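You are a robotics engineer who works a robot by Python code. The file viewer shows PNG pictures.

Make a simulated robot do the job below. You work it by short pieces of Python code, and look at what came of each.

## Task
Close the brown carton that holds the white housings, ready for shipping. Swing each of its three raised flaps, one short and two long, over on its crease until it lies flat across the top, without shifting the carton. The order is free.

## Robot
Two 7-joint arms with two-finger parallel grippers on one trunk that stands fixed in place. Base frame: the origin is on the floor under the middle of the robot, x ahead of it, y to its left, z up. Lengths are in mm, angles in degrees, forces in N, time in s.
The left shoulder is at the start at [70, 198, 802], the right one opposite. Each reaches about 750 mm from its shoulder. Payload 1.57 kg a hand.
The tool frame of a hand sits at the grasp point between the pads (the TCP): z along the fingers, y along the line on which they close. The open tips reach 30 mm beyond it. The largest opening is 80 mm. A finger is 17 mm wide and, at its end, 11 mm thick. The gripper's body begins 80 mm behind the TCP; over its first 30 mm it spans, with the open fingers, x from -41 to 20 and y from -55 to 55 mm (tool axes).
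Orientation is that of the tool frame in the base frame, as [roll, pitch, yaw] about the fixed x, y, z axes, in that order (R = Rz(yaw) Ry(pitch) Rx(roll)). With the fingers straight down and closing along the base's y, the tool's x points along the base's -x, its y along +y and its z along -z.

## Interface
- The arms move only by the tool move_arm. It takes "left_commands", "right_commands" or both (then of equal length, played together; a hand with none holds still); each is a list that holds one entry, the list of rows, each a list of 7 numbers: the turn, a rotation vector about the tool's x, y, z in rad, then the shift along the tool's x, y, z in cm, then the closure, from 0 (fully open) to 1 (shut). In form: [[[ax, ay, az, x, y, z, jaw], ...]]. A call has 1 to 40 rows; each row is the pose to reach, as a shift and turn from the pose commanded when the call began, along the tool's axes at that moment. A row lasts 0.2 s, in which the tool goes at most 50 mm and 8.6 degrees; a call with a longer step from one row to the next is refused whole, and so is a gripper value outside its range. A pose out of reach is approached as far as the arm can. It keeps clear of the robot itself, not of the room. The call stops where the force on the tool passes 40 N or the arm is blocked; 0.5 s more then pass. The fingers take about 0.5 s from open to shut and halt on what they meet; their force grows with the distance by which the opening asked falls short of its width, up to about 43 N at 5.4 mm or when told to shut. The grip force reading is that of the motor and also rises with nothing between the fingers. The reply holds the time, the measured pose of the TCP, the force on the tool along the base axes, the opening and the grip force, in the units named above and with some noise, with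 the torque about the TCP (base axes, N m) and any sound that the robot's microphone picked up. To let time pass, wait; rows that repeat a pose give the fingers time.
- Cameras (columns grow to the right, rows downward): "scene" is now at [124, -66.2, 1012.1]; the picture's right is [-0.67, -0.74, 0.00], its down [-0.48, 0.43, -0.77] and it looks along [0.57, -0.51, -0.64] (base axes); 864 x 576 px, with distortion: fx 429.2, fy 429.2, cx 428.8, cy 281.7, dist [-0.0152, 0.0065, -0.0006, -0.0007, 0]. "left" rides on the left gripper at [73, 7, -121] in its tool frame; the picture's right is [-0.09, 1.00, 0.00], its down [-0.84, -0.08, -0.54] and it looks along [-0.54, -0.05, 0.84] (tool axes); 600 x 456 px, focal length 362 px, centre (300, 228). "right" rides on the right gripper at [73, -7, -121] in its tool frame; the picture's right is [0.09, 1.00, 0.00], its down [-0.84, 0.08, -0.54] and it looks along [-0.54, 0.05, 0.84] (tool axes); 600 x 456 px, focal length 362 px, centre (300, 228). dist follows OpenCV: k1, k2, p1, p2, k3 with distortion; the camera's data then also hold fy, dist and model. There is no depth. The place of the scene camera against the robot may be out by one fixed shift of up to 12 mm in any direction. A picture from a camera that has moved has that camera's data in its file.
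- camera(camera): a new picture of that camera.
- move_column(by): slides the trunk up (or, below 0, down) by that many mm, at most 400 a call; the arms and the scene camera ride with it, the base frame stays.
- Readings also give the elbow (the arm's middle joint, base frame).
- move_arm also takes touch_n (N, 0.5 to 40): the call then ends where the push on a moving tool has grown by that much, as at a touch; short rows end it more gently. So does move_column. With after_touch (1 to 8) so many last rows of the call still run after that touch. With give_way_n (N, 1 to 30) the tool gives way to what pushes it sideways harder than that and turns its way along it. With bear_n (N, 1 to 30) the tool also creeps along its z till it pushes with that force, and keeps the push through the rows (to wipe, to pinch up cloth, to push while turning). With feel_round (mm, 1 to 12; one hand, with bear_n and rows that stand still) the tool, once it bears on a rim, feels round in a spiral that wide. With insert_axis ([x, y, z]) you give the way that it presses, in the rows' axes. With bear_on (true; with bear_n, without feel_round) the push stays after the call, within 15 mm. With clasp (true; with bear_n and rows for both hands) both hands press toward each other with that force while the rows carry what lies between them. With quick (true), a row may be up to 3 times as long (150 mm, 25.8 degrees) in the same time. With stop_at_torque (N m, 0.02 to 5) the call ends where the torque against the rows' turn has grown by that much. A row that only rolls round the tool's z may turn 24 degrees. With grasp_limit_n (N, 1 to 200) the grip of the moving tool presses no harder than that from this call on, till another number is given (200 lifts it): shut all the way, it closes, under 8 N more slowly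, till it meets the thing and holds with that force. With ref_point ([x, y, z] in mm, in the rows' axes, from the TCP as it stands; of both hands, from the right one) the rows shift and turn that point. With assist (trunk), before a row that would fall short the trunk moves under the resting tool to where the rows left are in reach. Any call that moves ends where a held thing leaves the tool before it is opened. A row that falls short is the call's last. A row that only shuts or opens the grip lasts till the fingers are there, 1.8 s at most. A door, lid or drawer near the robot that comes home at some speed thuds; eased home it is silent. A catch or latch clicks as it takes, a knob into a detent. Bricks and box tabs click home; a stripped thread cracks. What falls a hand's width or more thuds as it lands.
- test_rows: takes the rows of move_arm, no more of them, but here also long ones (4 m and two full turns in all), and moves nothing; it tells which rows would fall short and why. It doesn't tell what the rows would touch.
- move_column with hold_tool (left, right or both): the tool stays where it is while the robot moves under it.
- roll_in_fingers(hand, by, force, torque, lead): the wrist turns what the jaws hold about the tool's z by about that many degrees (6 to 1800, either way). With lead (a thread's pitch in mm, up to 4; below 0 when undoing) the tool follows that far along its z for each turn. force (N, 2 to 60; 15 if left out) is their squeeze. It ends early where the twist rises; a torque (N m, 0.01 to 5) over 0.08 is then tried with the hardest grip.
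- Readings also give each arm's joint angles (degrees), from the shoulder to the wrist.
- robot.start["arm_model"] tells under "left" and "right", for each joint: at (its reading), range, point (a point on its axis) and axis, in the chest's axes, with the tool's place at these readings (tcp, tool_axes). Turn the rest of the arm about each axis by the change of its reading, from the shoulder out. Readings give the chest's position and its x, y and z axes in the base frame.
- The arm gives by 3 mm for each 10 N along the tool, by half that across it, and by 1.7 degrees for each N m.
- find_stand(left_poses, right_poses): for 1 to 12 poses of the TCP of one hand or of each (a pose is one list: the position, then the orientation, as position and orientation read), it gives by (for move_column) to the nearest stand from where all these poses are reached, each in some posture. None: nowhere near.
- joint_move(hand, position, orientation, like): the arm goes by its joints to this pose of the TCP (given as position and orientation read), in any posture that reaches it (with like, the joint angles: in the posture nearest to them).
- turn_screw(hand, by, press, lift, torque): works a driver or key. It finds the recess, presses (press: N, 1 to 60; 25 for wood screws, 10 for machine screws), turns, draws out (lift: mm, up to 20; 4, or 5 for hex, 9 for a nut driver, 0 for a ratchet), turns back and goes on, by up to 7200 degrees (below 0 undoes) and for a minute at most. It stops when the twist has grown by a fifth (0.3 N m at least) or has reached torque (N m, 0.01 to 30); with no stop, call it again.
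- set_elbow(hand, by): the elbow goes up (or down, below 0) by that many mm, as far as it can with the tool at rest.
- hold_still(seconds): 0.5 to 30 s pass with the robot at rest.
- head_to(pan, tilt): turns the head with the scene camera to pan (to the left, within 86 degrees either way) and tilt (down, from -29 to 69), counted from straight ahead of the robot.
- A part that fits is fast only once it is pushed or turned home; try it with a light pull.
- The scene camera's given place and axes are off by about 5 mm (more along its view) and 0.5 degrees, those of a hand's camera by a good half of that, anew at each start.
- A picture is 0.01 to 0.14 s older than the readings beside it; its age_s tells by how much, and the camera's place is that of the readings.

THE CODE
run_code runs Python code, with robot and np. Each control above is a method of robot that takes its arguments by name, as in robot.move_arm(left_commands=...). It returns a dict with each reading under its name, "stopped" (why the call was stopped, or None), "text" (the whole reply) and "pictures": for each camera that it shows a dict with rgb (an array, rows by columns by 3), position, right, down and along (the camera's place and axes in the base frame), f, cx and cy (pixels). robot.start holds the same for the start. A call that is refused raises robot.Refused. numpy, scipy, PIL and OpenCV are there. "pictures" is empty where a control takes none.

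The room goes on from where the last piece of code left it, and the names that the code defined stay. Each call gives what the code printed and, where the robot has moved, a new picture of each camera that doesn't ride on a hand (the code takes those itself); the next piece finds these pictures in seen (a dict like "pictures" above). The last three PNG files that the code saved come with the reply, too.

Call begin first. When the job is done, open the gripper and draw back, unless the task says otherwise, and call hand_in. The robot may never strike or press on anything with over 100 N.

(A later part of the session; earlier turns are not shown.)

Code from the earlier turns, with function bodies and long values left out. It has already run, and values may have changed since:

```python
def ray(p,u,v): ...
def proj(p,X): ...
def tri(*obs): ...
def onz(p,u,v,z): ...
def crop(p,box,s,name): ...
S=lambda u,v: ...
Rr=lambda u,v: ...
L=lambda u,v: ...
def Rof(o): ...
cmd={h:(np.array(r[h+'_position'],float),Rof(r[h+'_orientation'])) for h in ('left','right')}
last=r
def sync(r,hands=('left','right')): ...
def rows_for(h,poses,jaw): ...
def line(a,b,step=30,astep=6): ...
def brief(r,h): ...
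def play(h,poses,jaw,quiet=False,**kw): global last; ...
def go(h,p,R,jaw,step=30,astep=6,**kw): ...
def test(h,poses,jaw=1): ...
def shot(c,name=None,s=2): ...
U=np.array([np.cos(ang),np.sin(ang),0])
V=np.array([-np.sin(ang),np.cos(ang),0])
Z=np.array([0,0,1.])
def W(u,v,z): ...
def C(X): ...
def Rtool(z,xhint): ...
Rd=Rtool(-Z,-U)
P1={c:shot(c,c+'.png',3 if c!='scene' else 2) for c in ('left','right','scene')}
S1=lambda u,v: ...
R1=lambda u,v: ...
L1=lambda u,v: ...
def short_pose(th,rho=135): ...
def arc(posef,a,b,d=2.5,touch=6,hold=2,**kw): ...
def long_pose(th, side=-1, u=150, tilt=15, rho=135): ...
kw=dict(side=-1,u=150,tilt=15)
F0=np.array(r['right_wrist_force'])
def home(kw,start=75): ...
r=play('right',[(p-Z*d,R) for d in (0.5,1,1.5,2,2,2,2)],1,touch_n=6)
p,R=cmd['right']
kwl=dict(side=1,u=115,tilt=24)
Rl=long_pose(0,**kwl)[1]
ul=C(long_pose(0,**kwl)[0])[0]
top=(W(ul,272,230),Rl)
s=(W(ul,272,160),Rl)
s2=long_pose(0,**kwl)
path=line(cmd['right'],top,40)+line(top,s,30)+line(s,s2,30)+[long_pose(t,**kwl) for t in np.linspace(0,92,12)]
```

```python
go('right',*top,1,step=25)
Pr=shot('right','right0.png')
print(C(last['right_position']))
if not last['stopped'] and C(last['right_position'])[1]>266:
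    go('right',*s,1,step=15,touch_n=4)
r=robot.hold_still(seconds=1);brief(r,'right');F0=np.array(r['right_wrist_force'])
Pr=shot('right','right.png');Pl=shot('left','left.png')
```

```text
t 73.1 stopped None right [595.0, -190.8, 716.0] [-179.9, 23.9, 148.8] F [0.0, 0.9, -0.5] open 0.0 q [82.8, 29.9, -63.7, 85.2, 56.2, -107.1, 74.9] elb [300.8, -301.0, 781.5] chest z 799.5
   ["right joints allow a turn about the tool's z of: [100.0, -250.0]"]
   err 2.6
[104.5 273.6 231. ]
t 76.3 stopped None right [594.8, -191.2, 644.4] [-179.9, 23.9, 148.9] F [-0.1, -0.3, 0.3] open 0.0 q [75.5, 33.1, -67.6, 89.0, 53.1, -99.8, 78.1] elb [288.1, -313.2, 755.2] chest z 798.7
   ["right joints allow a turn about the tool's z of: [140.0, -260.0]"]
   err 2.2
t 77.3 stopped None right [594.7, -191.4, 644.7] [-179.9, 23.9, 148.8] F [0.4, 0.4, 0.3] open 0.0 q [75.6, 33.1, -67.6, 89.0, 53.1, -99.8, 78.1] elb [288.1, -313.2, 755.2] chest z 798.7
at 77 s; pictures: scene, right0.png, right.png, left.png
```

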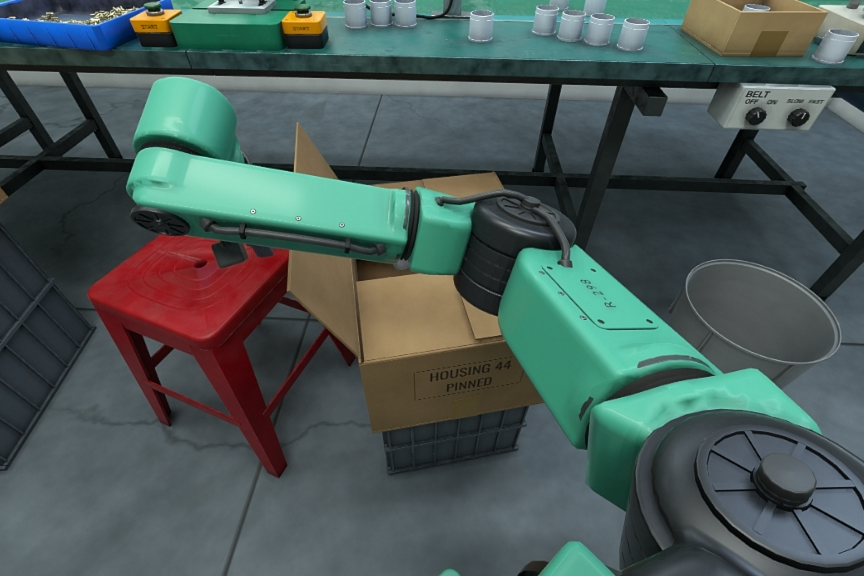

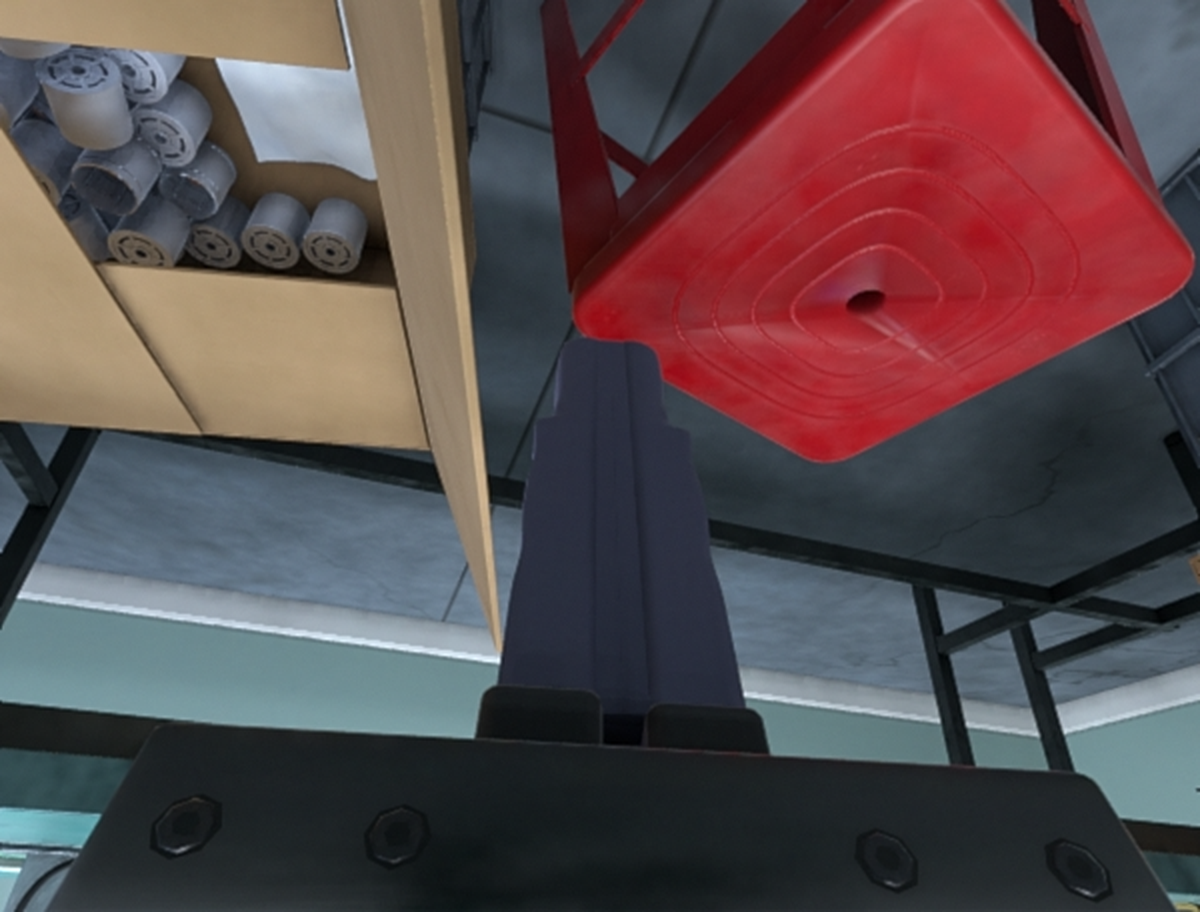

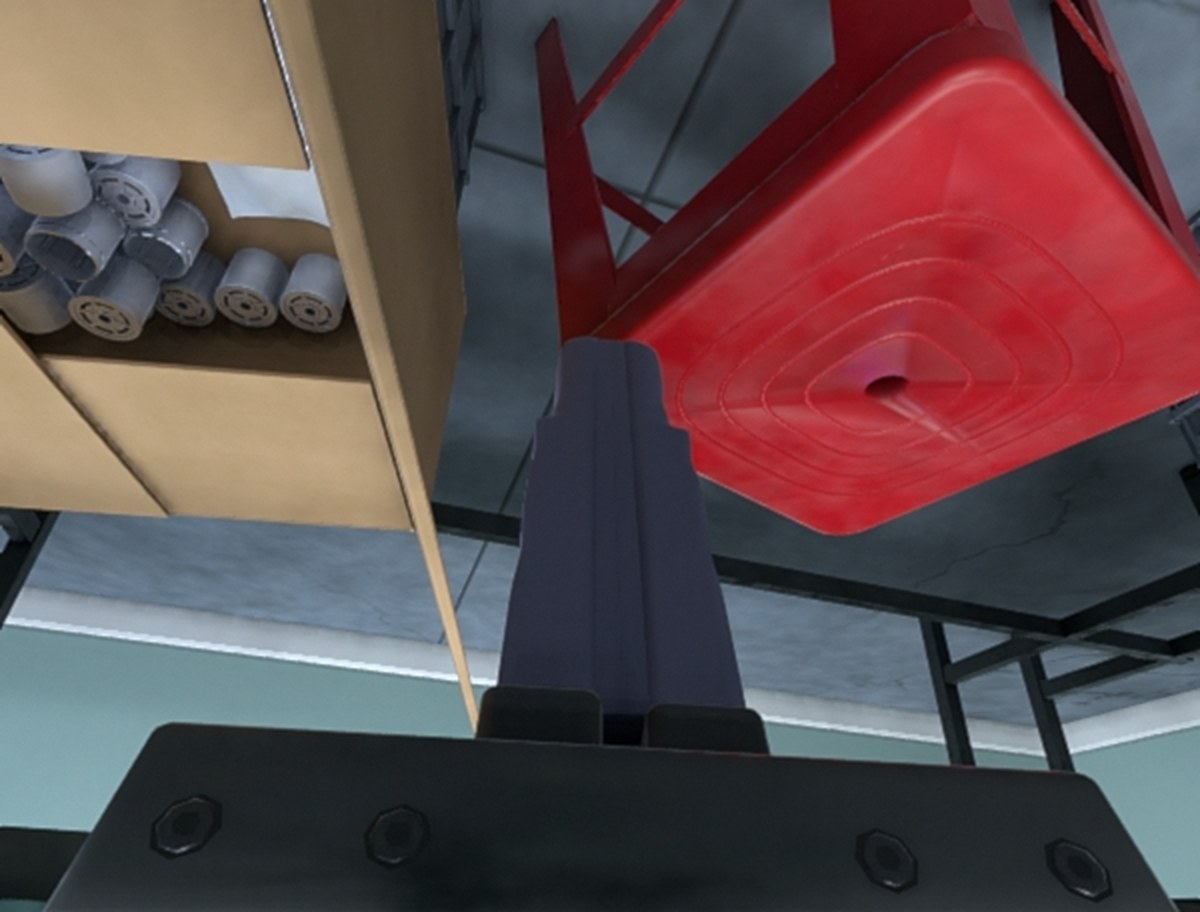

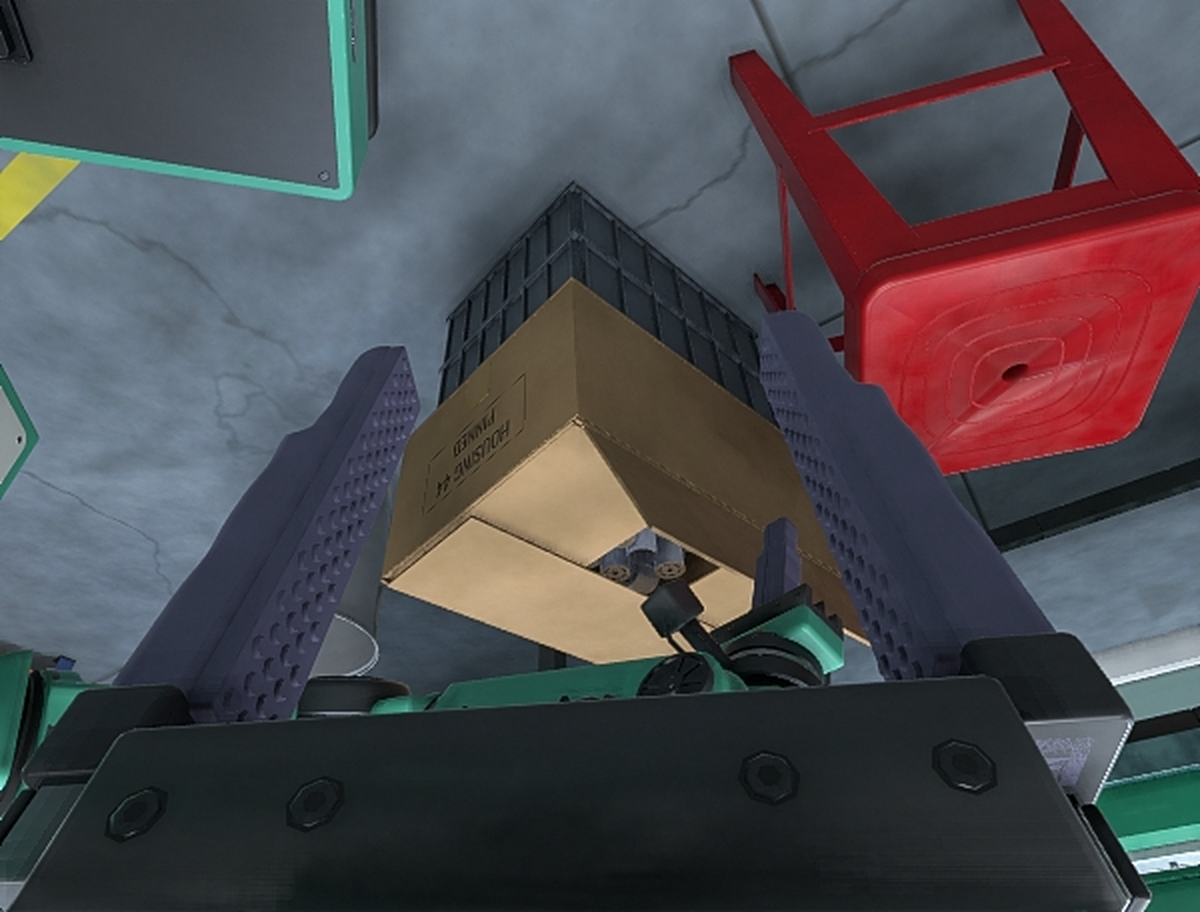

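```python
r=go('right',*s2,1,step=6,touch_n=4)
if not r['stopped']:
  for a,b in ((0,25),(25,50)):
    r=arc(long_pose,a,b,touch=4,**kwl);print(r['right_elbow'])
    if r['stopped']:break
Pr=shot('right','right.png');Pl=shot('left','left.png')
```

```text
t 80.4 stopped stopped in row 11 (right hand): the force on the tool changed by as much as was asked; the commanded pose now lies on the row's line, as far along as the tool got right [566.1, -238.7, 651.6] [-179.9, 23.8, 148.9] F [-1.0, 1.2, 2.6] open 0.0 q [71.7, 44.6, -63.8, 100.2, 55.1, -100.5, 77.0] elb [259.2, -355.7, 754.7] chest z 803.3
   ["right joints allow a turn about the tool's z of: [110.0, -250.0]", "stopped in row 11 (right hand): the force on the tool changed by as much as was asked; the commanded pose now lies on the row's line, as far along as the tool got"]
   err 38.8
at 80 s; pictures: scene, right.png, left.png
```

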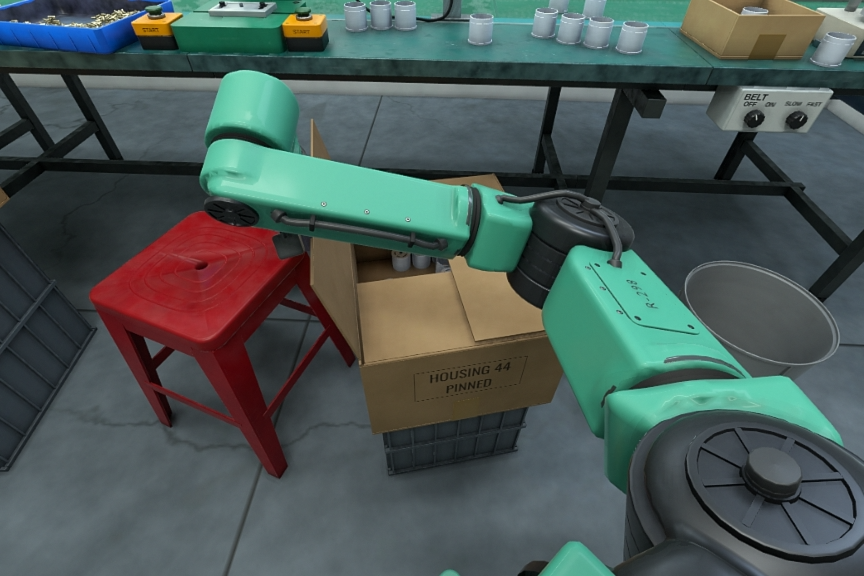

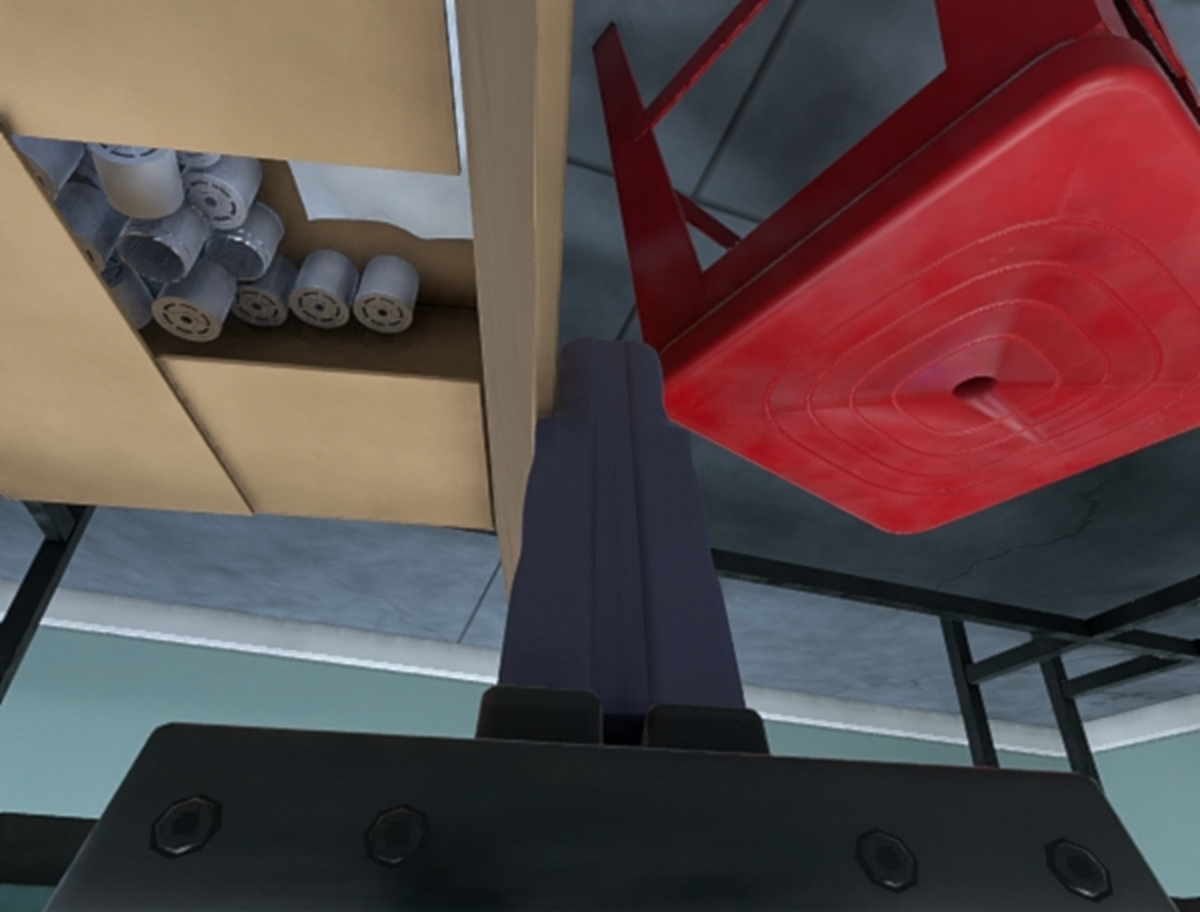

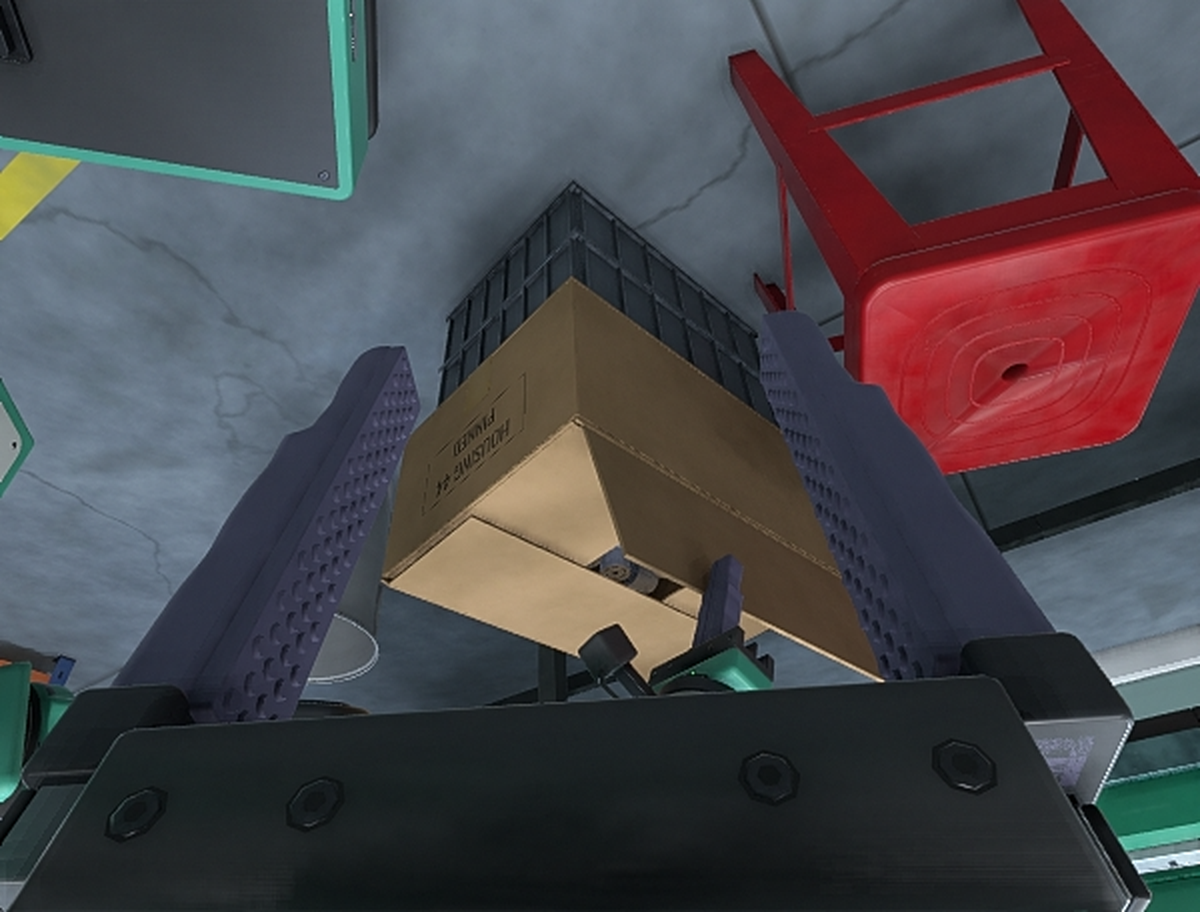

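```python
p,R=cmd['right'];print(C(p))
r=play('right',[(p+Z*d+V*d/4,Rl) for d in (2,4,6,8,8,8)],1)
def lp(th,**k): return long_pose(th,rho=float(np.interp(th,[10,40],[145,135])),**k)
print(C(lp(0,**kwl)[0]))
r=go('right',*lp(0,**kwl),1,step=5,touch_n=4)
if not r['stopped']:
  for a,b in ((0,25),(25,50)):
    r=arc(lp,a,b,touch=4,**kwl);print(r['right_elbow'])
    if r['stopped']:break
Pr=shot('right','right.png');Pl=shot('left','left.png')
```

```text
[104.4 217.7 166.6]
t 81.6 stopped None right [566.9, -236.1, 657.5] [180.0, 23.9, 148.8] F [-0.3, -0.1, -0.6] open 0.0 q [72.4, 43.9, -63.5, 99.8, 55.3, -101.3, 76.9] elb [261.1, -354.9, 756.6] chest z 803.4
   ["right joints allow a turn about the tool's z of: [110.0, -250.0]"]
   err 2.3
[102.8 179.  179.3]
t 83.8 stopped None right [543.1, -270.6, 662.2] [180.0, 23.9, 148.8] F [0.8, 0.4, 0.1] open 0.0 q [69.7, 52.5, -60.2, 106.8, 57.7, -101.1, 75.3] elb [235.8, -382.4, 759.0] chest z 803.4
   ["right joints allow a turn about the tool's z of: [110.0, -250.0]"]
   err 2.7
25 stop None tcp [102.8 119.6 160.6] F(u,v,z) [ 0.4 -0.2 -0.6] []
[189.3, -415.4, 762.4]
50 stop None tcp [103.7  74.1 121.7] F(u,v,z) [-0.3 -0.9  0.6] []
[144.9, -434.3, 770.2]
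at 90 s; pictures: scene, right.png, left.png
```

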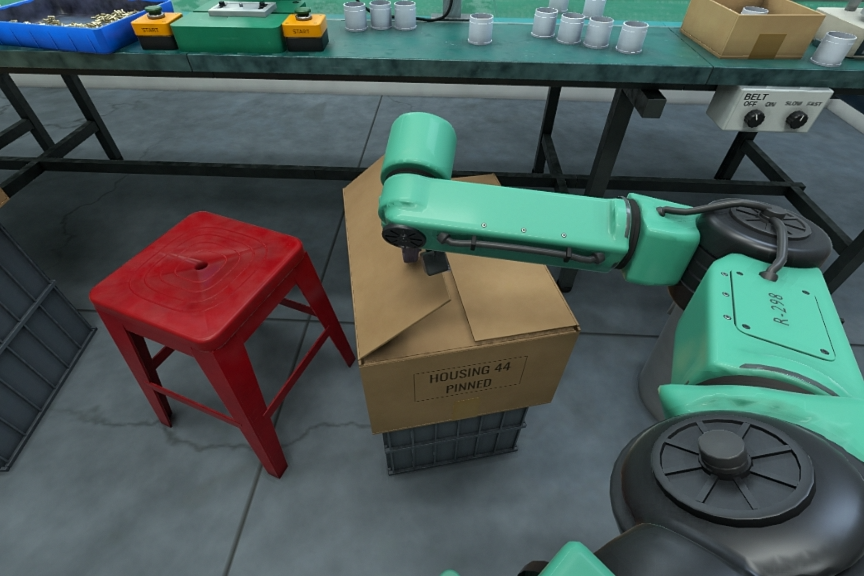

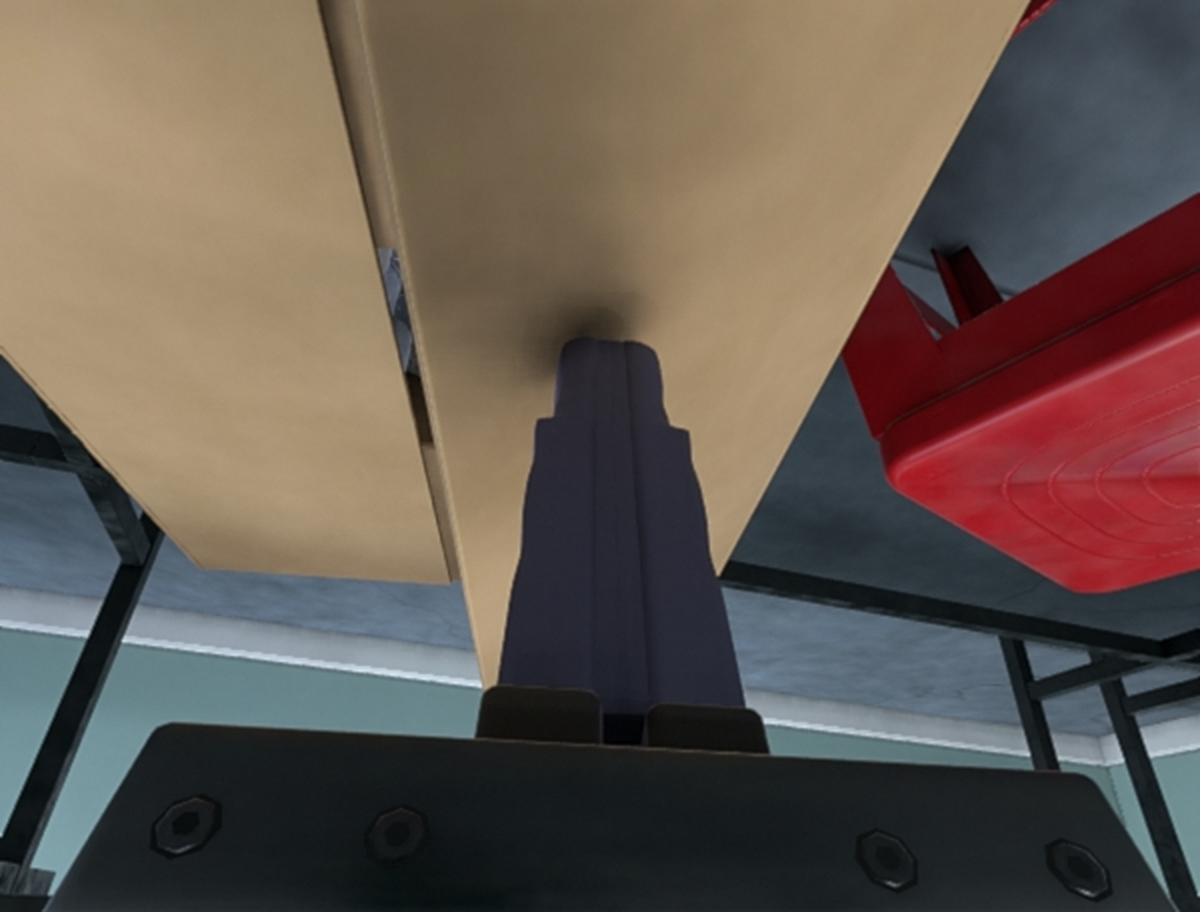

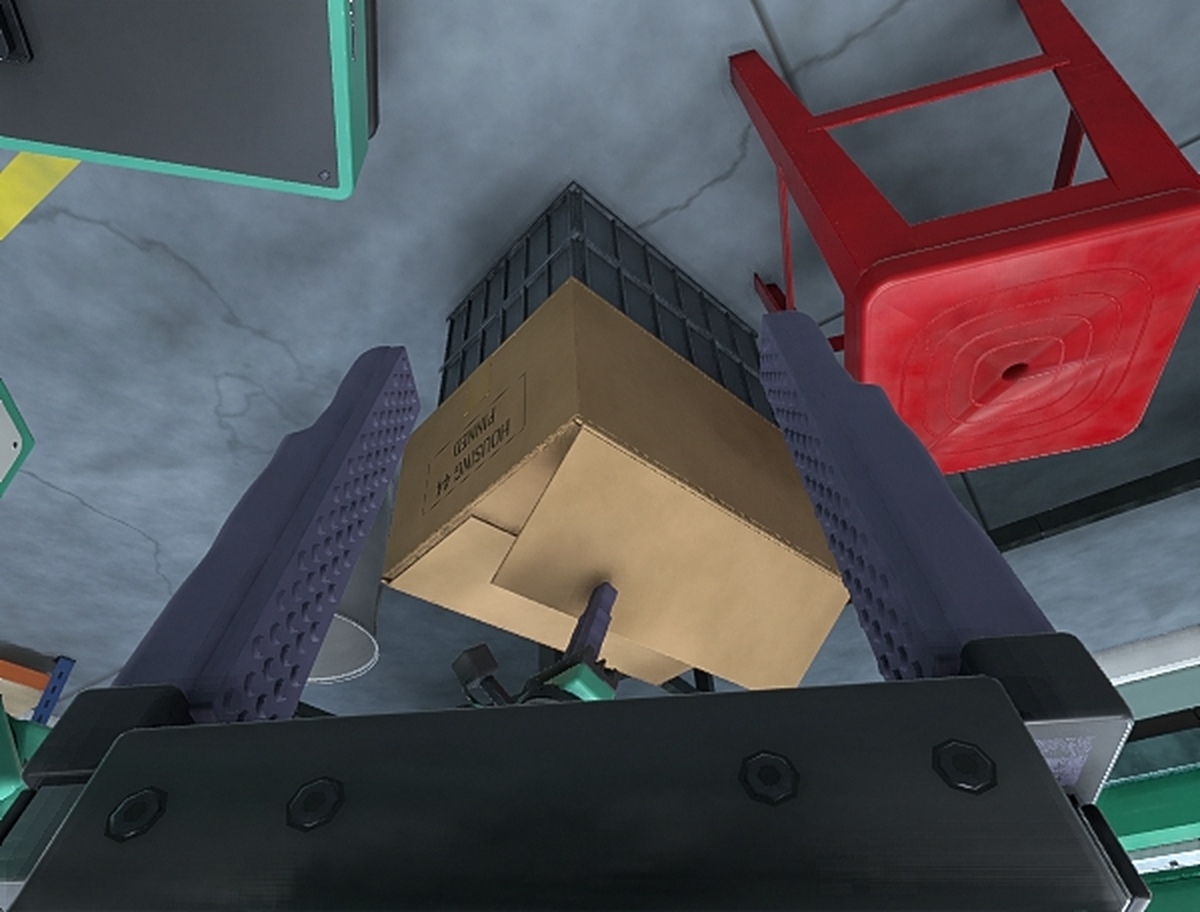

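```python
r=arc(long_pose,50,75,touch=4,**kwl)
if not r['stopped']: r=home(kwl)
Pr=shot('right','right.png');Pl=shot('left','left.png')
```

```text
75 stop None tcp [103.2  45.8  70.3] F(u,v,z) [-0.8 -1.3  0.3] []
86 stop None tcp [102.7  42.7  44.4] F(u,v,z) [ 0.1 -0.  -0.1] ['heard: thud']
87 stop None tcp [103.6  40.8  42.7] F(u,v,z) [-0.1 -1.2  0.1] []
88 stop stopped in row 5 (right hand): the force on the tool changed by as much as was asked; the commanded pose now lies on the row's line, as far along as the tool got tcp [102.7  42.   42.3] F(u,v,z) [ 0.1 -0.3  0.1] ["stopped in row 5 (right hand): the force on the tool changed by as much as was asked; the commanded pose now lies on the row's line, as far along as the tool got"]
at 98 s; pictures: scene, right.png, left.png
```

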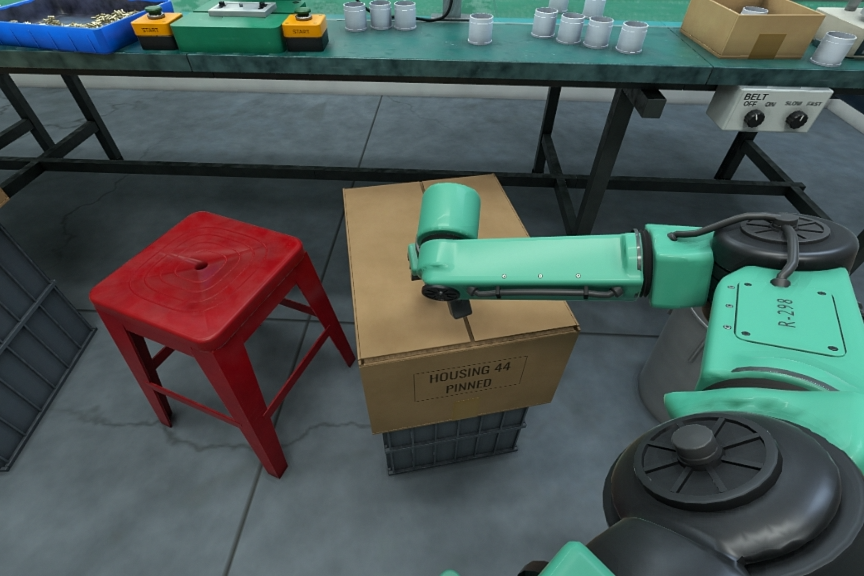

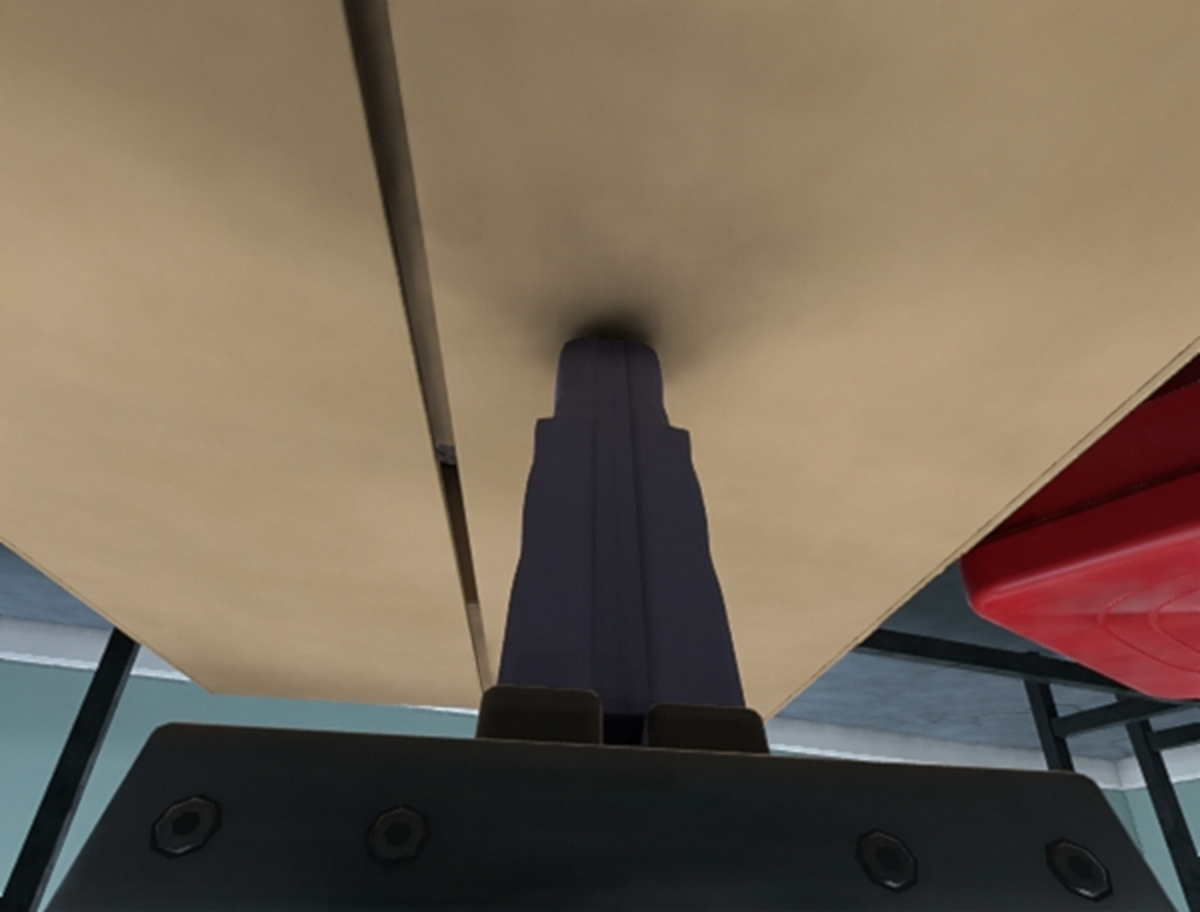

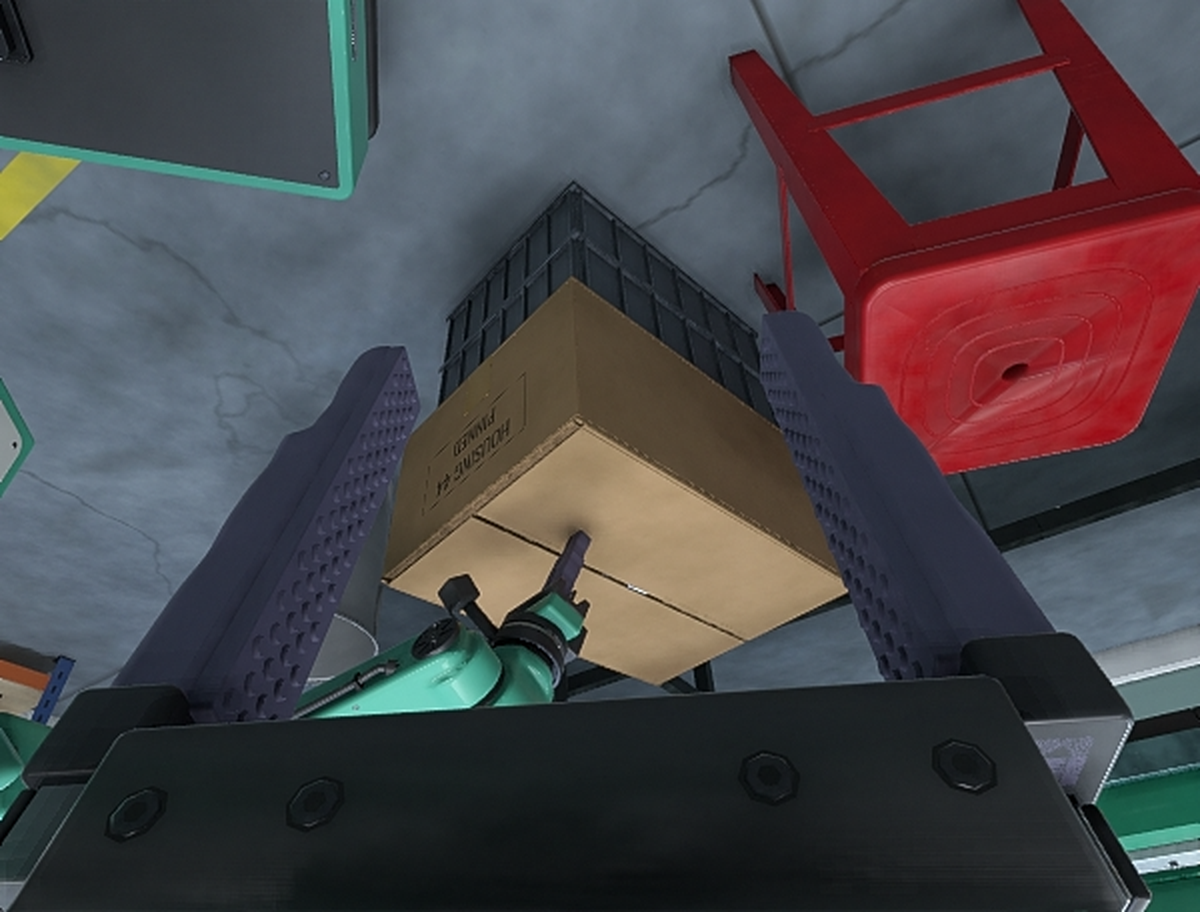

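```python
p,R=cmd['right']
go('right',p+Z*50,R,1,step=10)
go('right',W(20,0,250),Rtool(np.sin(.15)*U-np.cos(.15)*Z,-U),1)
go('right',W(-30,0,370),Rd,0)
r=robot.hold_still(seconds=8);brief(r,'right')
P2={c:shot(c,c+'.png',3 if c!='scene' else 2) for c in ('left','right','scene')}
for c in P2: print(c,P1[c]['position'],P2[c]['position'])
```

```text
t 99.8 stopped None right [475.4, -389.1, 576.6] [179.9, 24.3, 148.8] F [-0.7, 0.2, 0.5] open 0.0 q [48.8, 83.4, -58.3, 119.5, 58.5, -74.9, 70.6] elb [121.5, -443.6, 778.2] chest z 803.0
   ["right joints allow a turn about the tool's z of: [100.0, -240.0]"]
   err 1.6
t 101.6 stopped None right [382.1, -383.7, 733.6] [179.8, 8.8, 149.1] F [0.1, 0.3, 0.5] open 0.0 q [65.8, 89.8, -38.0, 122.1, 97.0, -109.3, 63.4] elb [100.2, -449.2, 815.8] chest z 803.0
   ["right joints allow a turn about the tool's z of: [100.0, -230.0]"]
   err 2.4
t 104.6 stopped None right [361.4, -370.9, 791.6] [179.7, 4.6, 149.2] F [-1.0, 0.3, 0.9] open 80.1 q [161.1, 84.4, -125.3, 117.7, 108.9, -116.0, 66.0] elb [100.4, -445.9, 854.9] chest z 813.1
   ['right hand out of reach, approached as far as the arm can: row 3 (row 3: joint 1, 6 at its end (1 is at the shoulder); short by 16.0 mm and 1.0 degrees)', "right joints allow a turn about the tool's z of: [100.0, -230.0]"]
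   err 68.9
t 112.6 stopped None right [361.4, -370.9, 791.4] [179.8, 4.6, 149.2] F [0.2, -1.0, 0.0] open 80.1 q [161.0, 84.4, -125.2, 117.8, 108.8, -116.0, 66.0] elb [100.1, -443.9, 853.9] chest z 813.2
left [353.4 219.6 946.5] [352.1 220.4 947.2]
right [ 273.9 -324.8  973.6] [ 286.6 -333.6  906.9]
scene [ 120.4  -62.2 1003.2] [ 120.6  -62.3 1016.4]
at 113 s; pictures: scene, left.png, right.png, scene.png
```

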